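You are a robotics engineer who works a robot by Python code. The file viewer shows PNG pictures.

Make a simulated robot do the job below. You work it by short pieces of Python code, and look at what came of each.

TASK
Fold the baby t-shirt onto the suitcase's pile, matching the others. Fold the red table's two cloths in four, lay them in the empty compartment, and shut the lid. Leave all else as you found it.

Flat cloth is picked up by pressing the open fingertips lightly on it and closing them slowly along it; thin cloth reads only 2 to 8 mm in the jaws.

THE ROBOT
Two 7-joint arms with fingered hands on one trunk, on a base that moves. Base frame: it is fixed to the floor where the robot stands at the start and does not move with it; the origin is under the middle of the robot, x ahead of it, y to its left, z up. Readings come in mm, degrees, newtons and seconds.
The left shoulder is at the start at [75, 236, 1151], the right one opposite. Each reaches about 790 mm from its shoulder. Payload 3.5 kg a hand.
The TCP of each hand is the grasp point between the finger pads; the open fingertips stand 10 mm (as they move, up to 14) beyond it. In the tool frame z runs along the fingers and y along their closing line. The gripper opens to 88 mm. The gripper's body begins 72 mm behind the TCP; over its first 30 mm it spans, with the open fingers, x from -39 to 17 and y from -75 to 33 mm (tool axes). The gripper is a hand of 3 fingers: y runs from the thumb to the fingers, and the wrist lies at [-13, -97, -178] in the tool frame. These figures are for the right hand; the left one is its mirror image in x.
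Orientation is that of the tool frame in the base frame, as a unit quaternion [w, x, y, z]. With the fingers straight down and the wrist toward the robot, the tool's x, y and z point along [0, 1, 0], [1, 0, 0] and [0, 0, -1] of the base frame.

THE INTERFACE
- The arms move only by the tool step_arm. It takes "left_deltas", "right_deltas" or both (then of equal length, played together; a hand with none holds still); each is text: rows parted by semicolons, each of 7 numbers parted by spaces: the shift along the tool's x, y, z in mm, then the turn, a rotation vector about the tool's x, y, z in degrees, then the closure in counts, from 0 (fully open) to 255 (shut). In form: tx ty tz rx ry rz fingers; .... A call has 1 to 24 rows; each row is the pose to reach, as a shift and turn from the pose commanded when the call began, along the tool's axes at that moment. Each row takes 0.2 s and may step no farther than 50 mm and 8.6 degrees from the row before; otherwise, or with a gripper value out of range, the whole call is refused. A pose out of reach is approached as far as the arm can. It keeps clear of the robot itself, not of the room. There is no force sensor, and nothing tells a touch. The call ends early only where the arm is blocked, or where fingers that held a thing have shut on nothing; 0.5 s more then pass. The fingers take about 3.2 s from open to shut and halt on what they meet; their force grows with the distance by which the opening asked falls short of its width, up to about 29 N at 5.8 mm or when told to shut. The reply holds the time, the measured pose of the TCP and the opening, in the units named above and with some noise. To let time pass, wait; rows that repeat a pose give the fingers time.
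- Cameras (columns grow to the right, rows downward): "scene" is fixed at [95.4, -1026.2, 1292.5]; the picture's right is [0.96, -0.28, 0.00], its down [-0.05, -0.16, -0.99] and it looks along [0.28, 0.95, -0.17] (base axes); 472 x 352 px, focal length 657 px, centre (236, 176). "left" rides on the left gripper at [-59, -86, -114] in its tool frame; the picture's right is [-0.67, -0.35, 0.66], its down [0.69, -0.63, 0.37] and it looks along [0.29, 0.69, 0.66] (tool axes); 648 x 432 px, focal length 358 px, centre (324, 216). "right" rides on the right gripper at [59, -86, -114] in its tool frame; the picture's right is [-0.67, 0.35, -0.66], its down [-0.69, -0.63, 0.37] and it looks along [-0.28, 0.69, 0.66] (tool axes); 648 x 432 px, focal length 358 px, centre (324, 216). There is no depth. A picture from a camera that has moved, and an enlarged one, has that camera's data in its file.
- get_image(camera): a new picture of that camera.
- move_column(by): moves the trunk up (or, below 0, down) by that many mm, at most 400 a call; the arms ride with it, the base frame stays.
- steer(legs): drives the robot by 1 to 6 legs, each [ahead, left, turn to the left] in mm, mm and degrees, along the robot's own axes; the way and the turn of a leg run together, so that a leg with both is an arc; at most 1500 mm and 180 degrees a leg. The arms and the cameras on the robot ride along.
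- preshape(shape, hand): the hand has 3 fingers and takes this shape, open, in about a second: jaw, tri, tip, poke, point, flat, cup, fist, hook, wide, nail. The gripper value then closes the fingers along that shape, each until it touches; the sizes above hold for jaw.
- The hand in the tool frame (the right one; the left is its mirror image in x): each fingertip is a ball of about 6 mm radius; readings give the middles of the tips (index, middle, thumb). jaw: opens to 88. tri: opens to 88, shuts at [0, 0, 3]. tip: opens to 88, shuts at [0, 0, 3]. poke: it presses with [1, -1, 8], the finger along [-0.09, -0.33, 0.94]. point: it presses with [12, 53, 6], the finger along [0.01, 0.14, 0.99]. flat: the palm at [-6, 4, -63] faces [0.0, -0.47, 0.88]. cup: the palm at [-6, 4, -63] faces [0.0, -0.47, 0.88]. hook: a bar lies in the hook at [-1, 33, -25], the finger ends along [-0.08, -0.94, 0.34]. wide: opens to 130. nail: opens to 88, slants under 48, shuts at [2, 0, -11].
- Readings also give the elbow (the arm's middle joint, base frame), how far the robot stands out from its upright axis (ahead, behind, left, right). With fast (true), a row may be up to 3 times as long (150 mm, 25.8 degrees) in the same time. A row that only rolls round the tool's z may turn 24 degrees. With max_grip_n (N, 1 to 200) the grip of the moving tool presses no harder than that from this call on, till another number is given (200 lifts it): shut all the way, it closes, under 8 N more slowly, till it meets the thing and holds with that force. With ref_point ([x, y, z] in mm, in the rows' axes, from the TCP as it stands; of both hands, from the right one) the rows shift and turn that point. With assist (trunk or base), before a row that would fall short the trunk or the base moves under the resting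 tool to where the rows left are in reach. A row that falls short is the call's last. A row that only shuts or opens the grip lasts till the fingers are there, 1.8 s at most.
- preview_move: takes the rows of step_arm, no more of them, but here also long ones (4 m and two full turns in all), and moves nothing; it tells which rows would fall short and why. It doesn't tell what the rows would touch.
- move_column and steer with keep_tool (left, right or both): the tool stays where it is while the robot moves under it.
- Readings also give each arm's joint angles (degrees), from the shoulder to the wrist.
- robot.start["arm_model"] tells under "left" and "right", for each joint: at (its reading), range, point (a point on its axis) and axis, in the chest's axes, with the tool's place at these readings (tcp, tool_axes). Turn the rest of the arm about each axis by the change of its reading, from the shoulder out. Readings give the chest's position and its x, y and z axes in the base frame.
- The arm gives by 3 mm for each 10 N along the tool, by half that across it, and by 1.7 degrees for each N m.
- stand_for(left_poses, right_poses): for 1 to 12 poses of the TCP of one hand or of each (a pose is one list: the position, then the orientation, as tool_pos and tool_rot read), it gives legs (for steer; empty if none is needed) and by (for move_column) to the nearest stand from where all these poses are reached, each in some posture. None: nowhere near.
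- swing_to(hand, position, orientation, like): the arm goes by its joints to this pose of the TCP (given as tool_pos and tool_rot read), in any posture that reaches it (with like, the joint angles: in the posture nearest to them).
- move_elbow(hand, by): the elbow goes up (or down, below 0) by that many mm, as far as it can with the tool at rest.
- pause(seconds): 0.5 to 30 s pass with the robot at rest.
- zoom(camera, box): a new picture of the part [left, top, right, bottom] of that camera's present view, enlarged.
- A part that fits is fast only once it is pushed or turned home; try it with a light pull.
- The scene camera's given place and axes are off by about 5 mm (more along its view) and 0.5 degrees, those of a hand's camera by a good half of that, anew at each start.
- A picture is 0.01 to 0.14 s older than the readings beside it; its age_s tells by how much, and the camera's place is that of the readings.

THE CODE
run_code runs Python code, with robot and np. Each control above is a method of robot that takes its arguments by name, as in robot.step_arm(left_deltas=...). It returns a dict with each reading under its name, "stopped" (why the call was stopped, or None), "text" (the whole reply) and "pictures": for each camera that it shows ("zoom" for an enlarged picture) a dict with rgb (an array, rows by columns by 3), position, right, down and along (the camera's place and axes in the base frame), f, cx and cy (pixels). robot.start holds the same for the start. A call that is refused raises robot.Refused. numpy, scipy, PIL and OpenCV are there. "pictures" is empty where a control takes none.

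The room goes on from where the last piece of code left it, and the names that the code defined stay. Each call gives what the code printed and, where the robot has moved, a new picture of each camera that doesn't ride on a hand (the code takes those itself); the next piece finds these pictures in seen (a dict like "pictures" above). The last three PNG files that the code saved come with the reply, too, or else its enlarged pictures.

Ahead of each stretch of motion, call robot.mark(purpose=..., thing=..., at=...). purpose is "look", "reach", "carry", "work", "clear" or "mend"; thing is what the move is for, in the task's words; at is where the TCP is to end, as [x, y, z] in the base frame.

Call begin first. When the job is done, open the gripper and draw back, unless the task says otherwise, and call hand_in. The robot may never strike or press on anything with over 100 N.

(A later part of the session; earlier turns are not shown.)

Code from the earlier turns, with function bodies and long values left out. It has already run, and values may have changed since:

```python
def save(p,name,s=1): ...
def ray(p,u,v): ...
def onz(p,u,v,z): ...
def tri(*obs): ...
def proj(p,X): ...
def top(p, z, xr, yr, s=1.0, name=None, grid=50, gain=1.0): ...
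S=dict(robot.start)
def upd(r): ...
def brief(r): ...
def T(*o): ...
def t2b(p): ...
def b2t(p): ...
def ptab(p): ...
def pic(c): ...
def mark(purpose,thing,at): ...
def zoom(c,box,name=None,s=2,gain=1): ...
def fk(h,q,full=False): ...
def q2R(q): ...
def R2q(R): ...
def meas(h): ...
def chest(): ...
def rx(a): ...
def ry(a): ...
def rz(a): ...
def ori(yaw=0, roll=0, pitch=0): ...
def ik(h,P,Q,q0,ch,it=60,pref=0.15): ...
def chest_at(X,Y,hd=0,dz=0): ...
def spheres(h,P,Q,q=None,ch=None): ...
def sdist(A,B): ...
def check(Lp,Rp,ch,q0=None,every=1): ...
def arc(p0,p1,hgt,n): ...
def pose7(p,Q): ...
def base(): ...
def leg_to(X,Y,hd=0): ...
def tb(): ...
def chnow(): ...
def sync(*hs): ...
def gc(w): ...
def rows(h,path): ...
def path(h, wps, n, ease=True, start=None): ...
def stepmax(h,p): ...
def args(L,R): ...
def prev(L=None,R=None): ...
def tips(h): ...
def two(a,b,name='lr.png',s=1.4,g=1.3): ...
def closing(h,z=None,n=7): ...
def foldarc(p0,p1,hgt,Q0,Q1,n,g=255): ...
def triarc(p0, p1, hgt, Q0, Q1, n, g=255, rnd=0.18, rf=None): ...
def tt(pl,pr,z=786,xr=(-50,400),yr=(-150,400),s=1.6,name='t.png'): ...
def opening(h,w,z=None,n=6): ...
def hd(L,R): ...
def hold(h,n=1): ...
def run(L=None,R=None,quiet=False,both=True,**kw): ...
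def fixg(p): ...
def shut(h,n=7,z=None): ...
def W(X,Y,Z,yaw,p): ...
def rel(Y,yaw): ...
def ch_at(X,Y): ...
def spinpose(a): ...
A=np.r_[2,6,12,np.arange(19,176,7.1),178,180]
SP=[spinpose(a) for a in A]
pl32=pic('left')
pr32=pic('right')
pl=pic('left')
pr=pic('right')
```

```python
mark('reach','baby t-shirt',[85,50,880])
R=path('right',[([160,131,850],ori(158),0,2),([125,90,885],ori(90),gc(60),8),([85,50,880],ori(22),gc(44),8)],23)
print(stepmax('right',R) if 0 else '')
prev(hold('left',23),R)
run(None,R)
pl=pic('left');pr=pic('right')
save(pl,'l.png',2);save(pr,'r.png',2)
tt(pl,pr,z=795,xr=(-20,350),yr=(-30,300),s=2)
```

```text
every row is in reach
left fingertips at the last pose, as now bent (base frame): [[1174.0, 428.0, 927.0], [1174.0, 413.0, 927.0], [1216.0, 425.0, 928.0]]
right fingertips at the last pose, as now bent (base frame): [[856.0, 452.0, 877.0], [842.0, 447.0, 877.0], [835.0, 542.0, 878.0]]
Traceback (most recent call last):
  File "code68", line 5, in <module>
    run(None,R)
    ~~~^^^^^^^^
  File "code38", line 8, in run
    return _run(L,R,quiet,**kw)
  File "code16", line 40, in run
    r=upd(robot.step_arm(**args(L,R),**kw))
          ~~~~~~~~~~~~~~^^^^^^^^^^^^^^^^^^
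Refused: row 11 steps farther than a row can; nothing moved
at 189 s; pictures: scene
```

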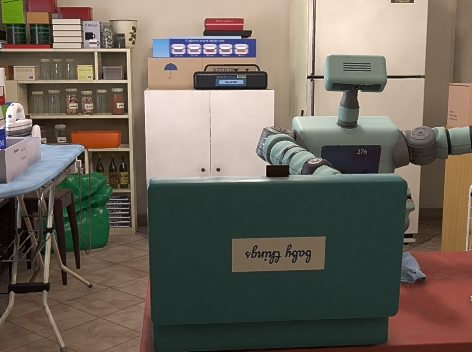

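```python
R=path('right',[([160,131,850],ori(158),0,3),([125,90,885],ori(90),gc(60),8.5),([85,50,880],ori(22),gc(44),8.5)],20,ease=False)
run(None,R)
pl=pic('left');pr=pic('right')
save(pl,'l.png',2);save(pr,'r.png',2)
tt(pl,pr,z=795,xr=(-20,350),yr=(-30,300),s=2)
```

```text
stopped: None t 195.4 base [-404.6  140.6   -0.1] chest [-349.5  137.6 1045.5] [-131.0, 323.0]
  left [ 90.  410.4 929.6] yaw,roll,pitch [-74.8   0.1   0.2] gap 29.6 elb [-177.8  648.1 1093. ] j [ 75  93 -50 108 146 -76 -24]
  right [ 85.6  49.5 880.4] yaw,roll,pitch [22.  -0.   0.2] gap 42.6 elb [ -51.6 -281.8 1040. ] j [ 87  62 -61 129  85 -93  95]
   err left [ 0.   0.4 -0.4]   err right [ 0.6 -0.5  0.4]
at 195 s; pictures: scene, l.png, r.png, t.png
```

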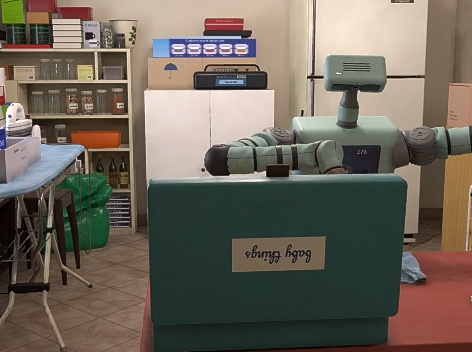

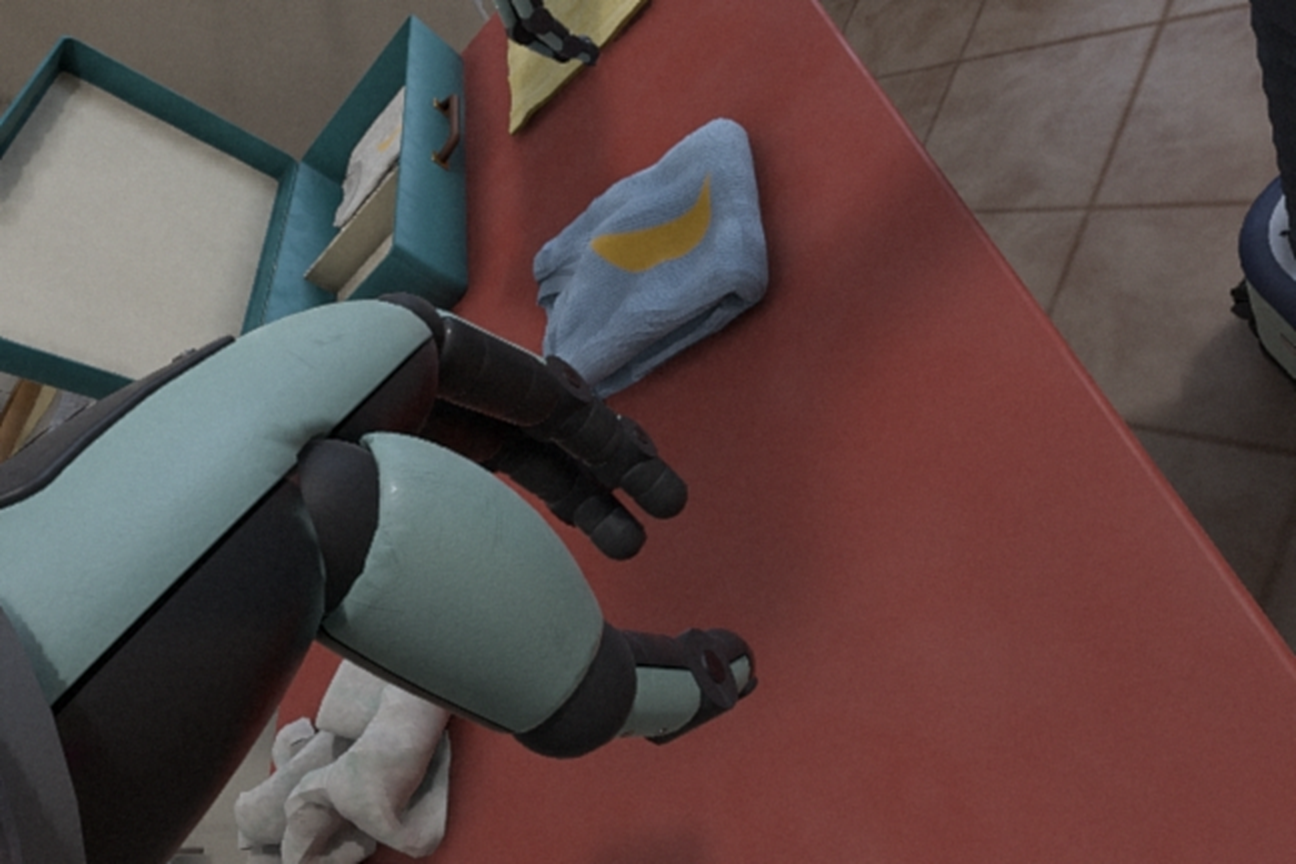

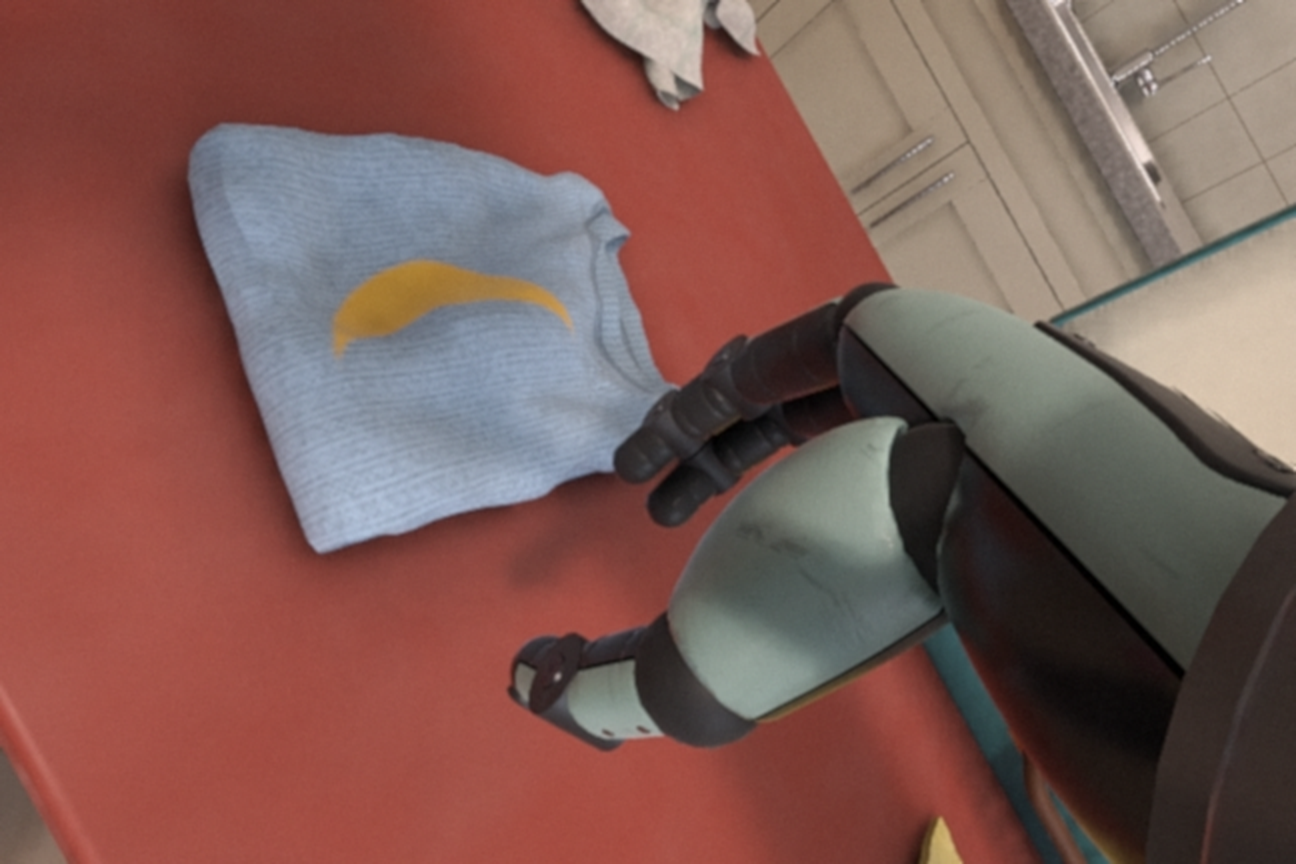

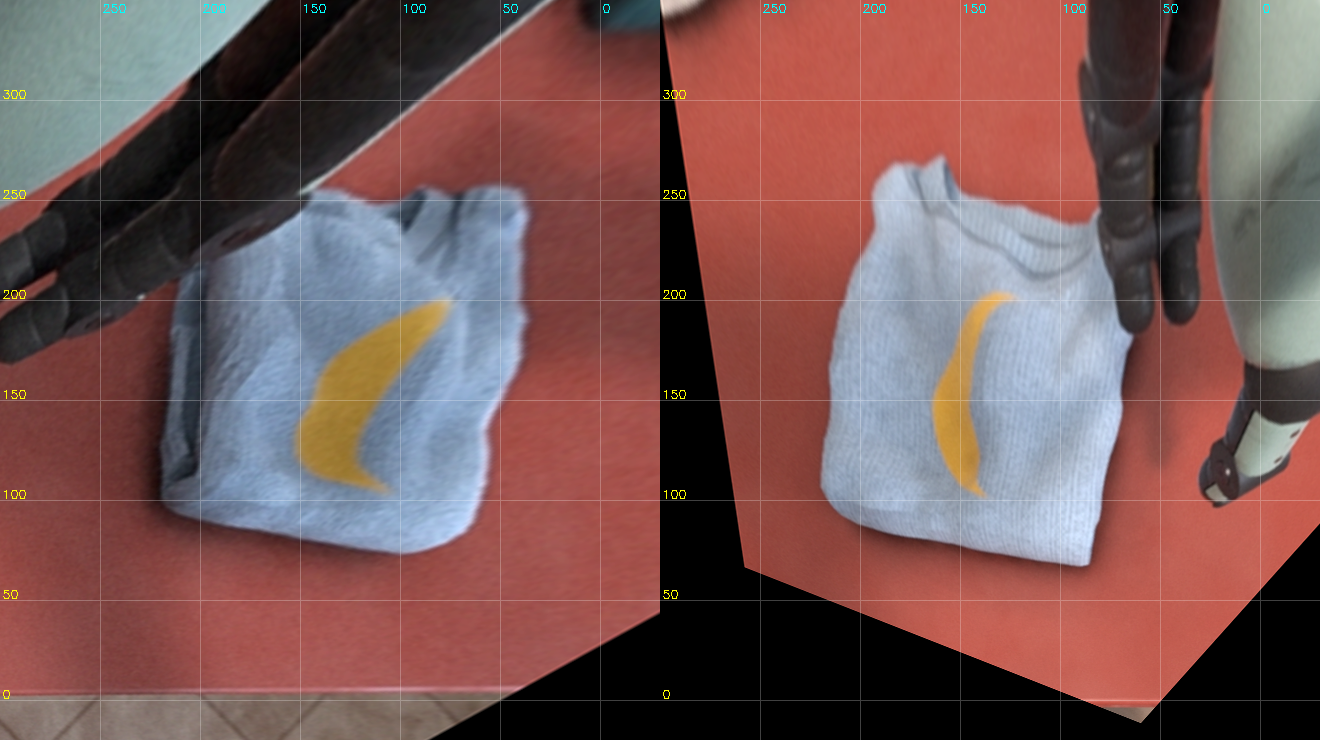

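```python
T((pl,711,177),(pr,337,357))
T((pl,592,243),(pr,572,330))
T((pl,728,121),(pr,320,550))
T((pl,764,292),(pr,196,150))
for z in (785,795,805):
    print(z,[np.round(onz(pr,u/2,v/2,z)[:2]) for u,v in [(318,552),(270,430),(225,310),(190,190),(215,125)]],[np.round(onz(pl,u/2,v/2,z)[:2]) for u,v in [(735,121),(752,160),(762,230),(766,290),(745,310)]])
zl=zoom('left',[250,45,400,205],'zl.png',2,1.6)
zr=zoom('right',[80,50,350,290],'zr.png',2,1.1)
```

```text
[ 95.5 132.8 809.6] [2.0, 2.0]
[179.3 116.6 817.7] [2.0, 2.0]
[ 73.6  85.9 798.6] [5.9, 5.9]
[ 97.9 213.3 791.5] [1.0, 1.0]
785 [array([72., 87.]), array([ 77., 125.]), array([ 83., 164.]), array([ 92., 204.]), array([111., 227.])] [array([79., 65.]), array([ 79., 109.]), array([ 90., 165.]), array([100., 206.]), array([114., 209.])]
795 [array([68., 86.]), array([ 73., 123.]), array([ 79., 159.]), array([ 87., 198.]), array([104., 219.])] [array([77., 81.]), array([ 77., 123.]), array([ 87., 177.]), array([ 96., 216.]), array([110., 219.])]
805 [array([64., 86.]), array([ 68., 120.]), array([ 74., 155.]), array([ 82., 191.]), array([ 98., 212.])] [array([74., 97.]), array([ 74., 137.]), array([ 84., 189.]), array([ 93., 227.]), array([106., 229.])]
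at 195 s; pictures: zl.png, zr.png
```

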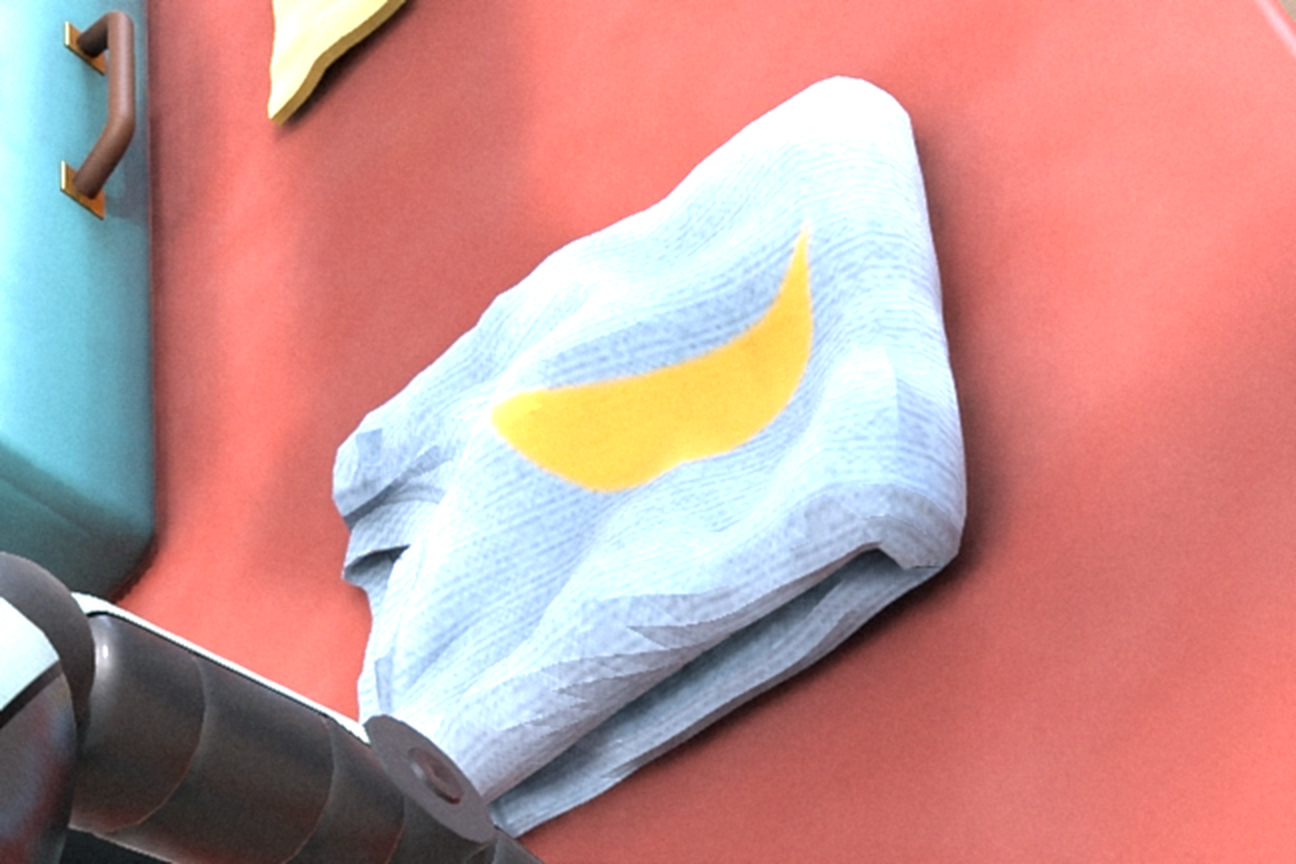

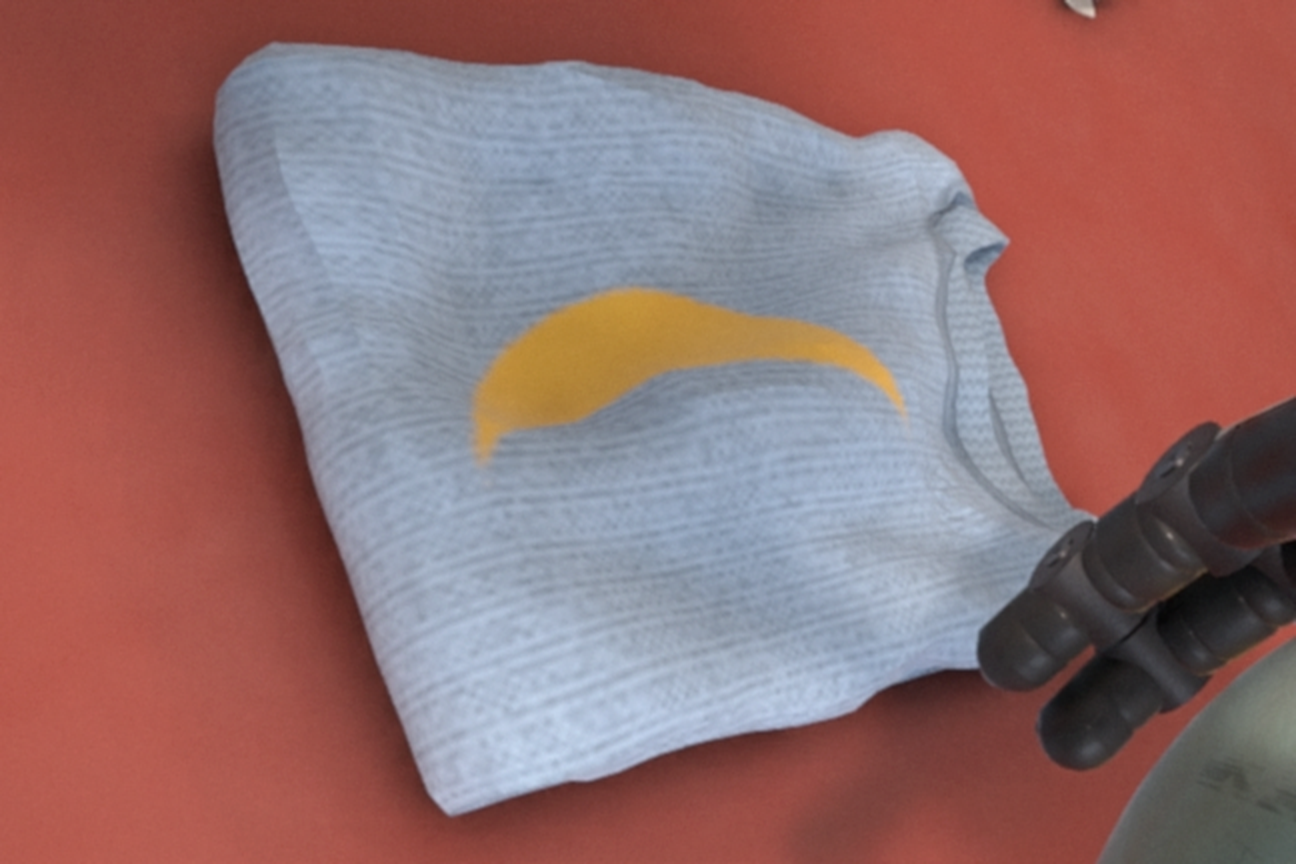

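```python
e=np.array([0.178,0.984,0]);a=np.array([0.984,-0.178,0]);E0=np.array([71,86,0.])
AX=-10.3
def QQ(h,ax,p,yw=10,rl=14):
    s=1 if h=='right' else -1
    return rz(ax)@ry(-p)@ori(s*yw,s*rl)
PR=E0+15*e+16*a; PL=E0+115*e+16*a
print(PR,PL)
QR=QQ('right',AX,12);QL=QQ('left',AX,12)
z=lambda P,zz:np.array([P[0],P[1],zz])
g=gc(36)
R=path('right',[(z(PR,850)+[-3,-8,0],QR,g,7),(z(PR,796),QR,g,4)],14)
L=path('left',[(z(PL,860)+[-3,20,0],QL,g,7),(z(PL,796),QL,g,4)],14)
print(hd(L,R),stepmax('left',L),stepmax('right',R))
for h,P,Q in(('right',PR,QR),('left',PL,QL)):
    sx=1 if h=='right' else -1
    print([np.round(z(P,796)+Q@np.array(t),1) for t in([5*sx,24,3],[-9*sx,24,3],[0,-24,3])])
prev(L,R);check(L,R,chnow(),every=4)
```

```text
[89.4 97.9  0. ] [107.2 196.3   0. ]
24 (np.float64(30.441792998723223), np.float64(8.158009035012318)) (np.float64(11.766367084140738), np.float64(3.9091919994380104))
[array([113.3, 103.4, 799. ]), array([113.9,  89.7, 796.2]), array([ 66.5,  98.6, 788.2])]
[array([127.6, 182.8, 799. ]), array([133. , 195.4, 796.2]), array([ 85.6, 203.8, 788.2])]
every row is in reach
left fingertips at the last pose, as now bent (base frame): [[966.0, 434.0, 798.0], [978.0, 425.0, 795.0], [992.0, 465.0, 789.0]]
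right fingertips at the last pose, as now bent (base frame): [[888.0, 455.0, 800.0], [875.0, 459.0, 796.0], [894.0, 509.0, 788.0]]
0 l e0 q[ 63  86 -33 109 139 -80 -12] mg25 el[-162  648 1052] | r e0 q[ 90  62 -65 130  84 -91  97] mg14 el[ -46 -279 1049] | d265
4 l e0 q[ 64  74 -37 123 101 -67  34] mg21 el[-120  622 1007] | r e0 q[ 89  58 -67 132  74 -97 116] mg12 el[ -36 -264 1033] | d159
8 l e0 q[ 64  58 -46 130  63 -80  87] mg14 el[-82 573 945] | r e0 q[  73   46  -58  133   63 -114  129] mg11 el[ -42 -240  941] | d46
12 l e0 q[ 57  50 -47 126  54 -79  84] mg18 el[-92 554 896] | r e0 q[  53   33  -46  129   48 -115  112] mg15 el[ -94 -210  837] | d24
13 l e0 q[ 55  49 -46 125  52 -78  82] mg19 el[-96 552 888] | r e0 q[  49   30  -44  128   45 -114  107] mg16 el[-108 -201  819] | d24
at 195 s; pictures: scene
```

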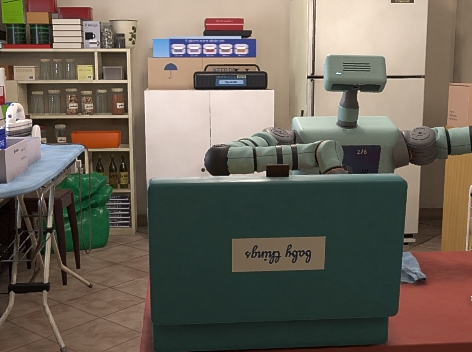

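```python
PR=E0+15*e+14*a; PL=E0+115*e+14*a
QR=QQ('right',AX,12,10,12);QL=QQ('left',AX,12,10,12)
R=path('right',[(z(PR,850)+[-3,-8,0],QR,g,7),(z(PR,796.5),QR,g,4)],14)
L=path('left',[(z(PL,860)+[-3,20,0],QL,g,7),(z(PL,796.5),QL,g,4)],14)
print(hd(L,R),stepmax('left',L))
mark('reach','baby t-shirt',z(PR,796.5))
run(L,R)
pl=pic('left');pr=pic('right')
save(pl,'l.png',2);save(pr,'r.png',2)
print(tips('left'),tips('right'))
```

```text
14 (np.float64(30.36986597625691), np.float64(8.134721214380123))
stopped: None t 199.3 base [-404.6  140.6   -0.1] chest [-349.4  137.1 1045.5] [-131.0, 323.0]
  left [105.5 197.  796.4] yaw,roll,pitch [-20.7  -9.9  11.9] gap 35.7 elb [-70.7 562.8 964. ] j [ 70  58 -65 126  48 -71  96]
  right [ 87.8  98.7 796.5] yaw,roll,pitch [-0.1  9.7 11.7] gap 36.5 elb [ -36. -231.  956.] j [  77   46  -73  128   54 -107  134]
   err left [ 0.2  0.3 -0.1]   err right [0.4 0.4 0. ]
[[125.9 183.8 799.1]
 [132.  197.1 796.5]
 [ 83.5 204.  789.7]] [[110.7 103.8 799.5]
 [112.8  88.8 796.6]
 [ 63.7  99.2 789.6]]
at 200 s; pictures: scene, l.png, r.png
```

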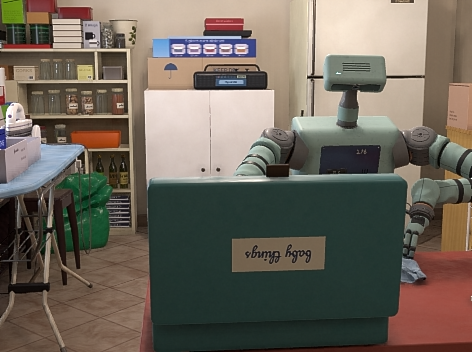

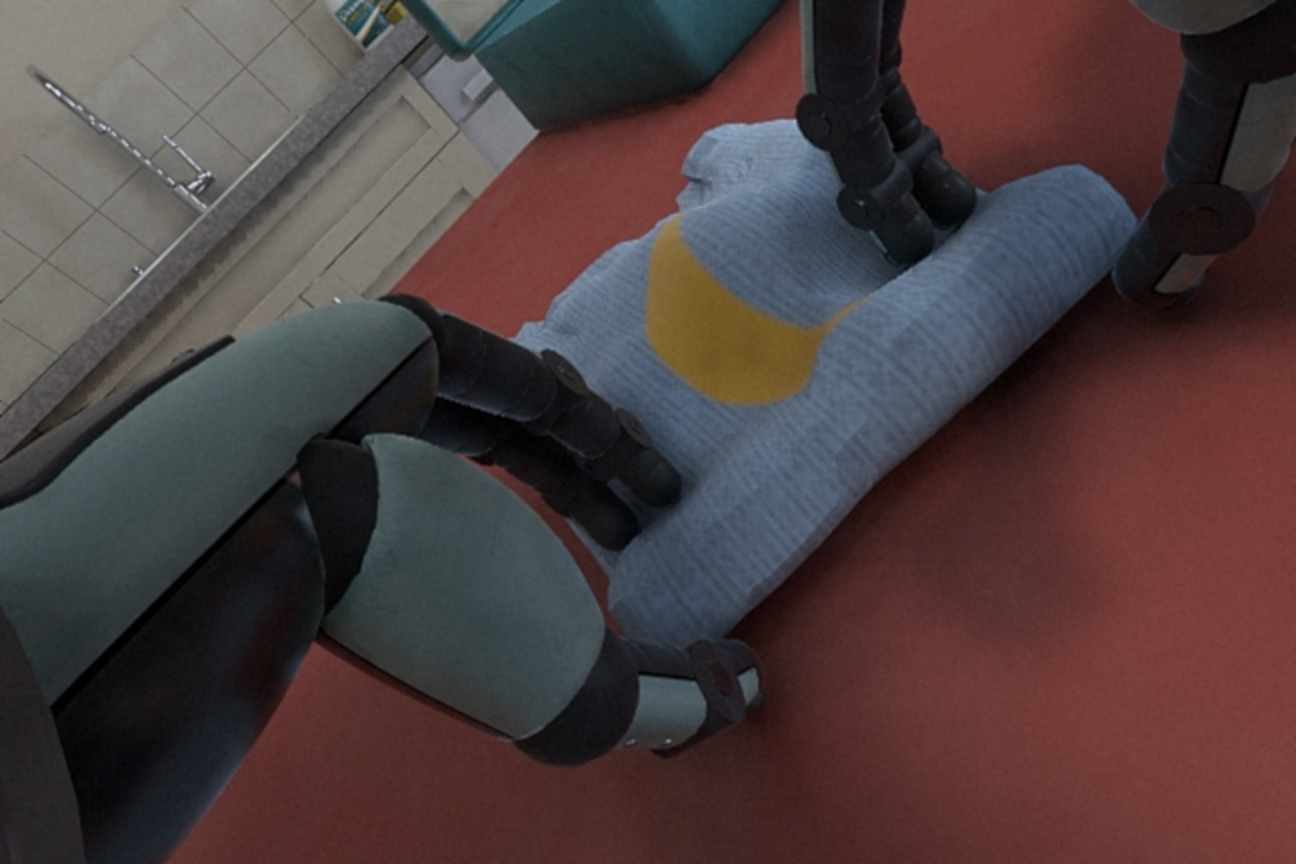

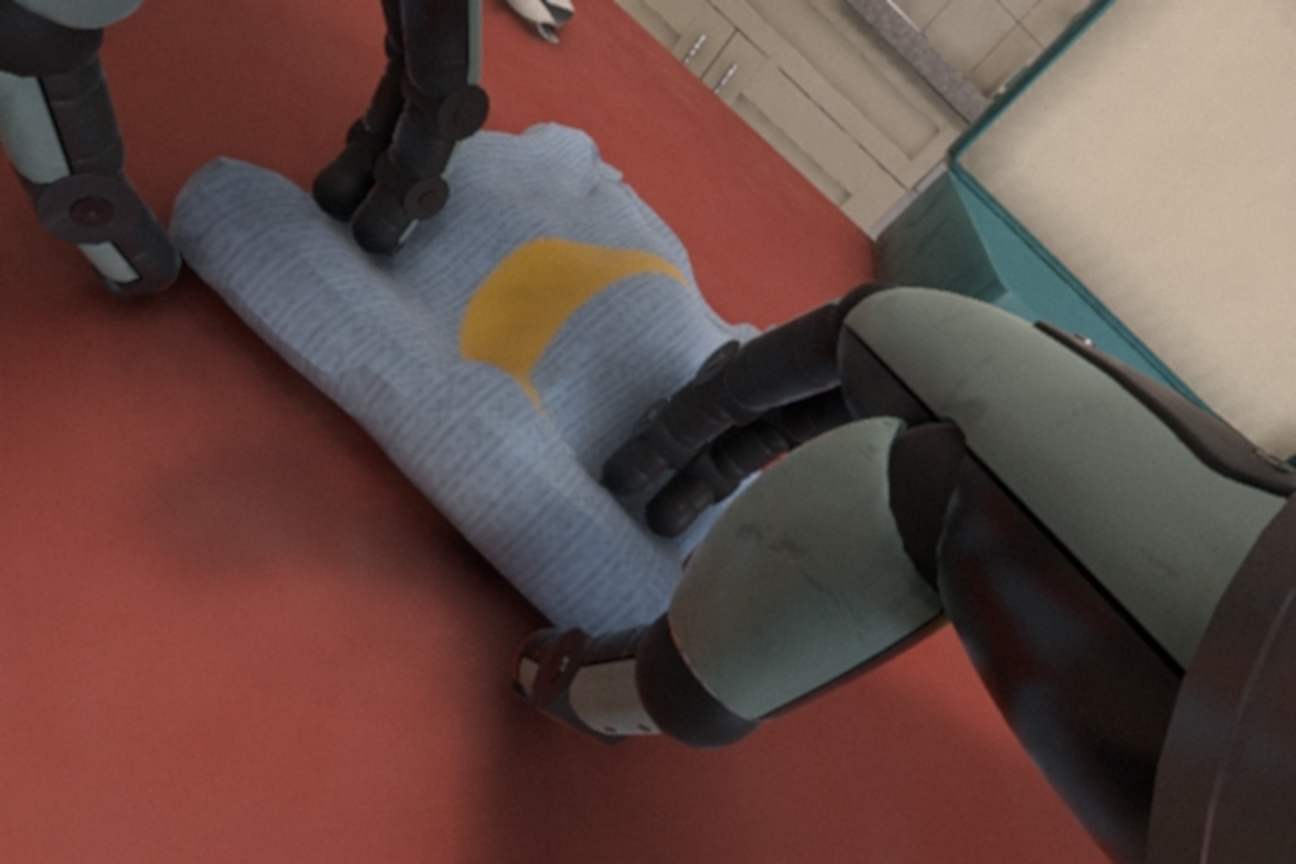

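```python
mark('work','baby t-shirt',z(PR,795))
run(shut('left',9,z=795),shut('right',9,z=795),max_grip_n=7)
pl=pic('left');pr=pic('right')
save(pl,'l.png',2);save(pr,'r.png',2)
print(tips('left'),tips('right'))
```

```text
stopped: None t 203.1 base [-404.6  140.6   -0.1] chest [-349.7  137.1 1045.6] [-131.0, 323.0]
  left [105.3 196.3 795.6] yaw,roll,pitch [-20.7  -9.9  11.9] gap 12.9 elb [-70.5 561.8 963. ] j [ 70  58 -65 126  48 -71  96]
  right [ 87.6  98.8 795.9] yaw,roll,pitch [-0.1  9.7 11.7] gap 14.8 elb [ -36. -231.  955.] j [  77   46  -73  128   54 -107  134]
   err left [ 0.  -0.3  0.6]   err right [0.1 0.6 0.9]
[[113.4 187.4 796.4]
 [120.2 199.5 794. ]
 [ 97.7 197.7 793.1]] [[ 97.6 104.6 796.4]
 [102.1  90.5 795.3]
 [ 79.8  99.6 794.3]]
at 204 s; pictures: scene, l.png, r.png
```

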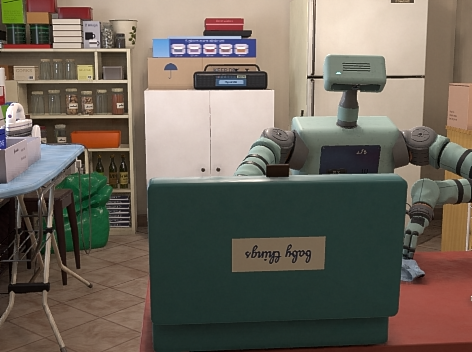

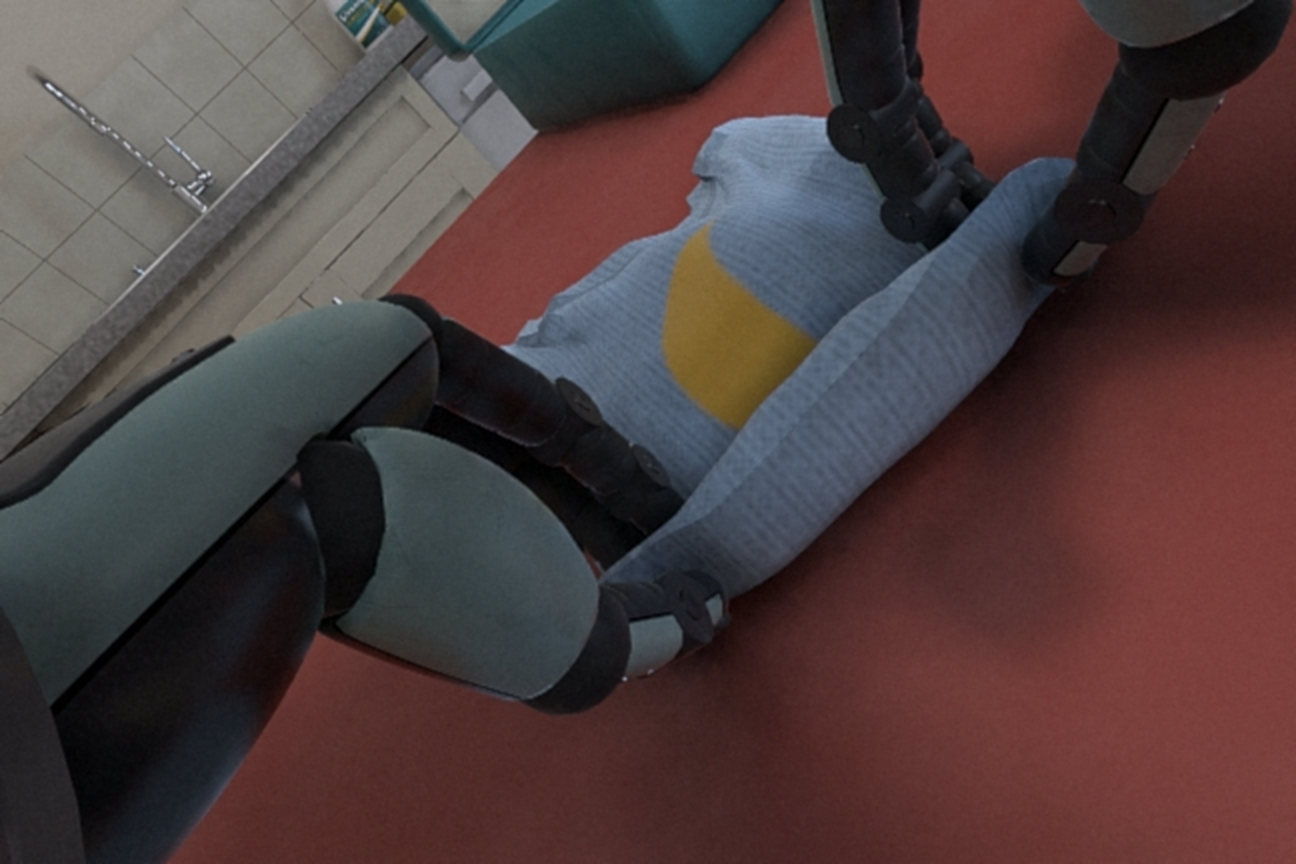

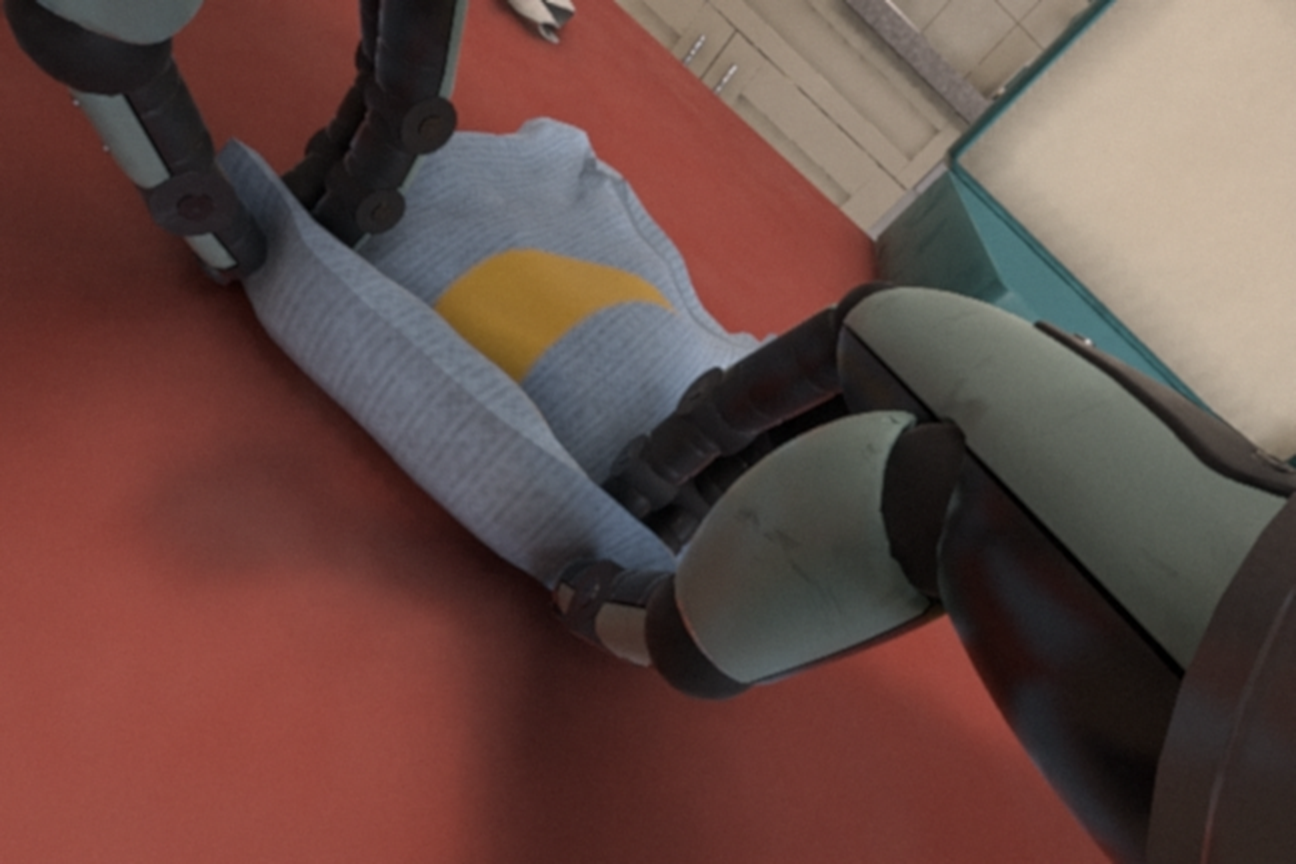

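```python
def pair(X,Y,Z,ax,p,half=50,yw=10,rl=12,g=250):
    c=np.array([X,Y,Z],float);e=rz(ax)@np.array([0,1.,0])
    return (c+half*e,QQ('left',ax,p,yw,rl),g),(c-half*e,QQ('right',ax,p,yw,rl),g)
def shoulder(h,ch): return ch[0]+ch[1]@fk(h,S[h+'_joint angles'],True)[2][1]
chn=chnow();bn=base()
def ch_low(X,Y): return chn[0]+np.array([X-bn[0],Y-bn[1],0]),chn[1]
print(shoulder('left',chn)-[bn[0],bn[1],0],shoulder('left',ch_at(0,0)))
PP=[pair(300,-338,1050,0,15),pair(545,-338,1030,0,25),pair(545,-338,985,0,25),pair(480,-338,910,0,20),pair(405,-338,835,0,8)]
Lp=[p[0] for p in PP];Rp=[p[1] for p in PP]
print('low');check(Lp,Rp,ch_low(-255,-338))
print('high');check(Lp,Rp,ch_at(-255,-338))
r=robot.stand_for(left_poses=[pose7(*p[:2]) for p in Lp],right_poses=[pose7(*p[:2]) for p in Rp]);print(r['text'])
print(leg_to(-255,-338))
```

```text
[ 114.7  232.9 1039.1] [ 111.6  238.6 1039.5]
low
0 l e0 q[108  62 -59 117  91 -91 102] mg27 el[ 110   50 1126] | r e0 q[107  59 -58 116  91 -93 103] mg28 el[ 114 -726 1121] | d14
1 l e0 q[104  35 -56  53  71 -57  51] mg51 el[ 162  -70 1074] | r e0 q[104  33 -54  51  70 -57  51] mg49 el[ 162 -605 1072] | d14
2 l e0 q[ 99  35 -56  56  65 -54  53] mg54 el[ 162  -62 1047] | r e0 q[ 99  33 -55  54  64 -54  53] mg52 el[ 162 -613 1046] | d14
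3 l e0 q[ 88  41 -56  79  59 -62  71] mg64 el[ 147  -13 1003] | r e0 q[ 88  40 -55  78  58 -63  70] mg63 el[ 148 -663 1000] | d14
4 l e0 q[ 81  44 -57  91  65 -71  80] mg53 el[131  12 972] | r e0 q[ 81  42 -57  90  64 -72  80] mg54 el[ 132 -688  967] | d14
high
0 l e0 q[108  60 -59 115  91 -92 102] mg29 el[ 110   50 1126] | r e0 q[107  60 -58 115  91 -93 102] mg29 el[ 109 -724 1120] | d14
1 l e0 q[105  33 -56  50  71 -56  50] mg48 el[ 160  -72 1075] | r e0 q[104  33 -54  50  70 -57  49] mg48 el[ 159 -601 1073] | d14
2 l e0 q[100  33 -56  54  65 -53  53] mg52 el[ 160  -65 1048] | r e0 q[ 99  33 -54  54  65 -54  52] mg52 el[ 159 -608 1046] | d14
3 l e0 q[ 89  40 -57  77  59 -62  70] mg63 el[ 146  -14 1004] | r e0 q[ 88  40 -55  77  59 -62  69] mg63 el[ 144 -660 1000] | d14
4 l e0 q[ 81  43 -57  90  64 -71  80] mg54 el[130  12 972] | r e0 q[ 80  43 -56  90  65 -72  79] mg54 el[ 127 -685  968] | d14
legs: [[225.0, -300.0, 0.0]]
by: -100.0
[150.0, -478.5, 0.1]
at 204 s; pictures: scene
```

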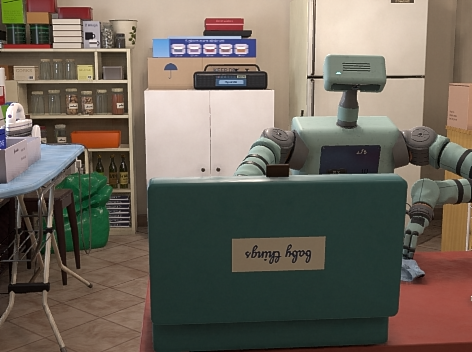

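```python
def ppath(wps,n,ease=True):
    L=path('left',[(*pair(*w[:-1])[0],w[-1]) for w in wps],n,ease);R=path('right',[(*pair(*w[:-1])[1],w[-1]) for w in wps],n,ease)
    return L,R
L,R=ppath([(125,142,850,AX,14,1),(170,134,935,AX,16,1.5),(195,138,1050,0,18,1.7)],15)
print(hd(L,R),stepmax('left',L));prev(L,R)
mark('carry','baby t-shirt',[195,88,1050])
run(L,R)
pl=pic('left');pr=pic('right')
save(pl,'l.png',2);save(pr,'r.png',2)
```

```text
14 (np.float64(23.73848187035187), np.float64(2.1390157482152667))
every row is in reach
left fingertips at the last pose, as now bent (base frame): [[948.0, 356.0, 1051.0], [960.0, 349.0, 1050.0], [958.0, 370.0, 1046.0]]
right fingertips at the last pose, as now bent (base frame): [[864.0, 372.0, 1051.0], [850.0, 369.0, 1050.0], [860.0, 390.0, 1047.0]]
stopped: None t 207.0 base [-404.6  140.6   -0.1] chest [-349.2  136.7 1046.1] [-131.0, 323.0]
  left [ 195.   187.5 1050.3] yaw,roll,pitch [-10.7  -8.6  17.7] gap 10.3 elb [ -32.2  516.2 1113. ] j [105  58 -58 109  84 -88  95]
  right [ 195.8   87.9 1050.1] yaw,roll,pitch [10.6  8.6 17.8] gap 11.0 elb [ -25.8 -236.1 1093. ] j [101  55 -52 108  83 -93  95]
   err left [-0.  -0.5  0.3]   err right [ 0.8 -0.1  0.1]
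at 208 s; pictures: scene, l.png, r.png
```

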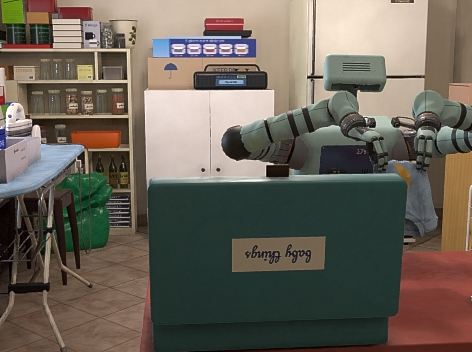

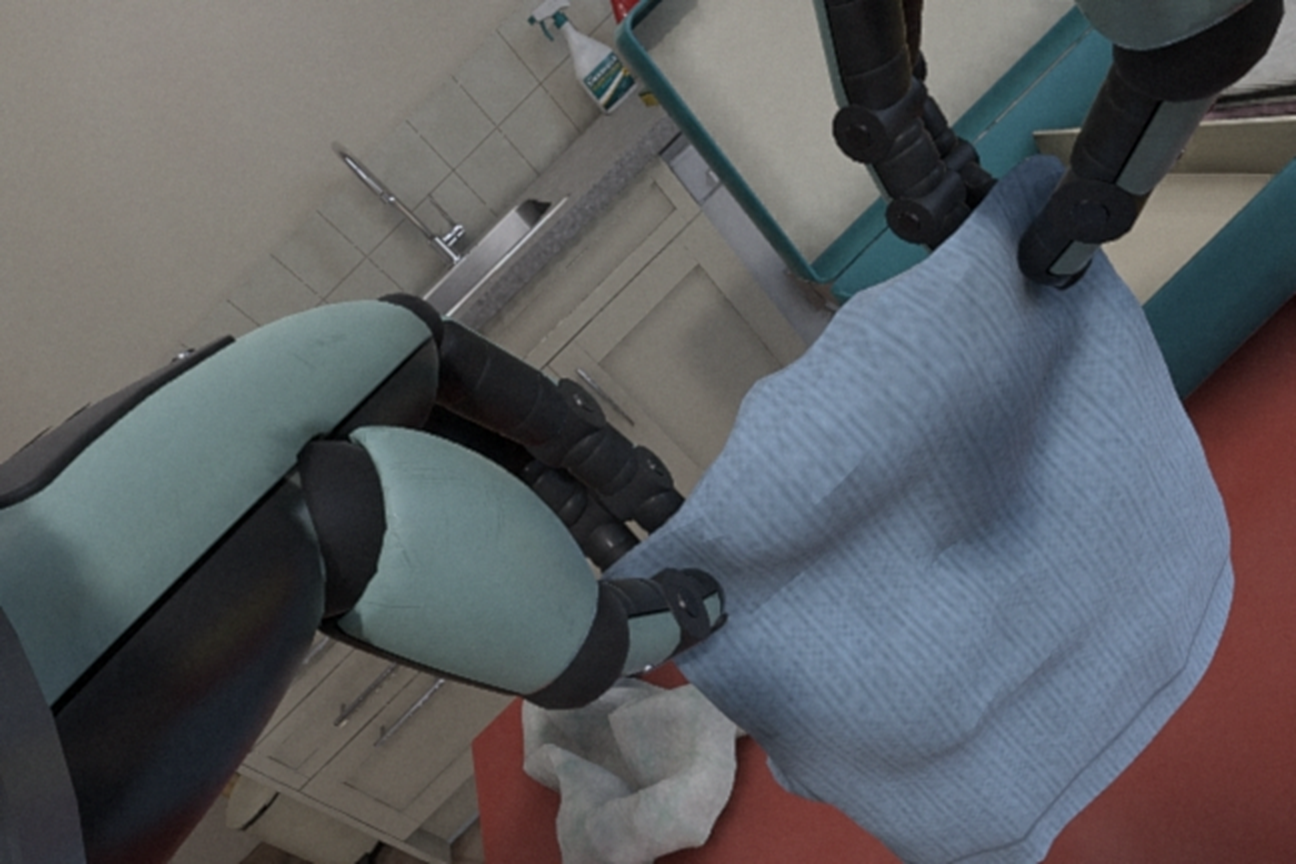

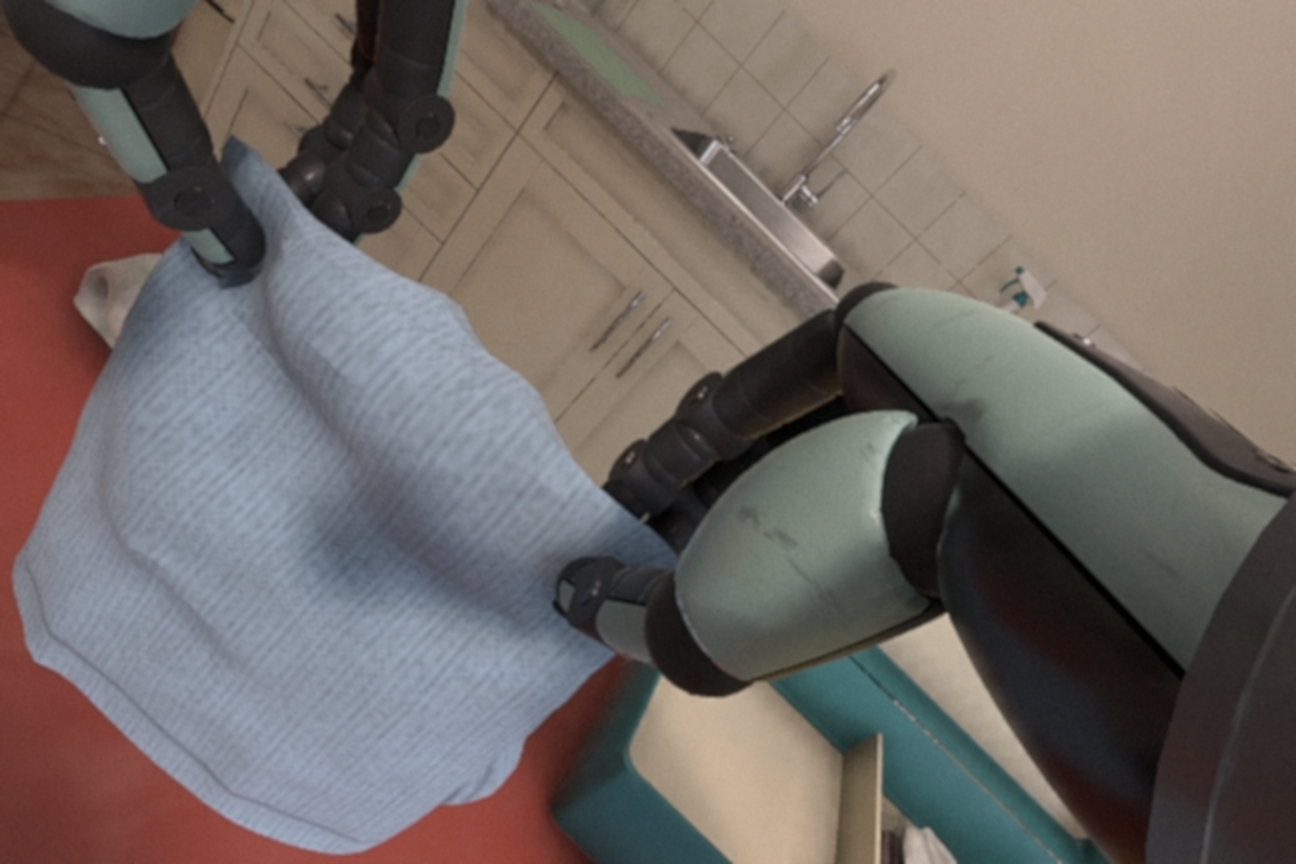

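```python
zs=zoom('scene',[350,120,472,260],'zs.png',2,1.2)
T((pl,1232,575),(pr,375,845))
T((pl,1040,858),(pr,40,662))
T((pl,780,785),(pr,105,400))
T((pl,760,378),(pr,445,297))
T((pl,850,297),(pr,540,400))
print(zs['rgb'].shape)
```

```text
[201.3  73.  899. ] [2.7, 2.7]
[172.5 176.1 912.7] [0.2, 0.2]
[202.8 213.6 966.1] [0.4, 0.4]
[ 188.1  148.4 1071.6] [0.5, 0.5]
[ 194.2  123.2 1066.7] [0.9, 0.9]
(352, 472, 3)
at 208 s; pictures: zs.png
```

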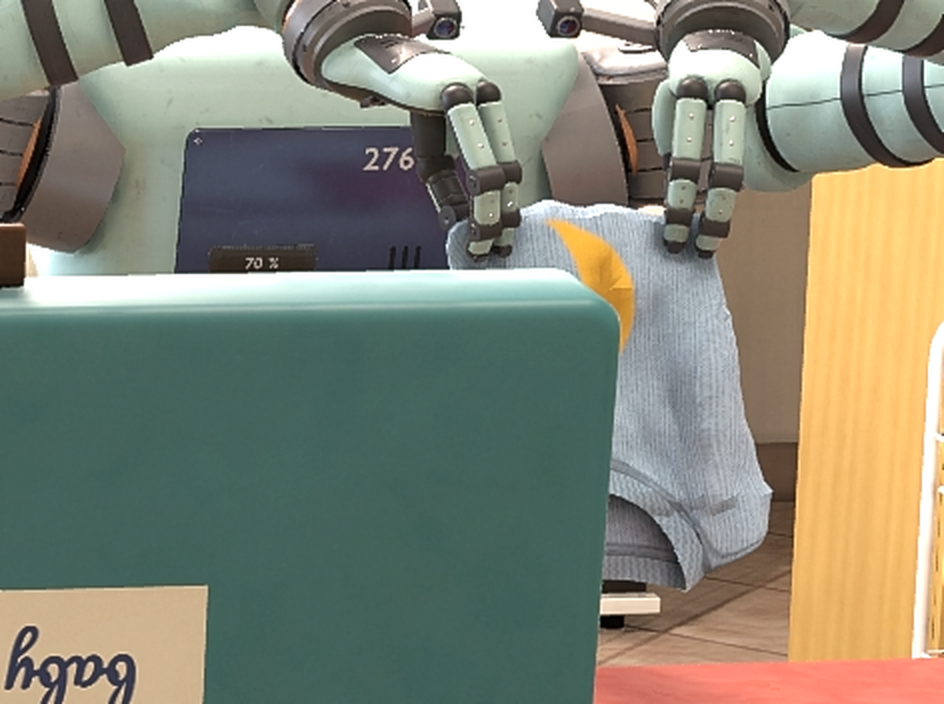

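```python
mark('carry','baby t-shirt',[340,-388,1050])
r=upd(robot.steer(legs=[leg_to(-260,-335)]));sync();print(r['stopped'],base(),meas('left')[0],meas('right')[0])
pl=pic('left');pr=pic('right')
save(pl,'l.png',2);save(pr,'r.png',2)
tt(pl,pr,z=815,xr=(250,650),yr=(-520,-150),s=1.8)
```

```text
None (np.float64(-262.93644300167574), np.float64(-342.19369798642765), np.float64(-0.09999999999999432)) [ 340.2 -287.1 1049.8] [ 341.6 -386.9 1049.3]
at 212 s; pictures: scene, l.png, r.png, t.png
```

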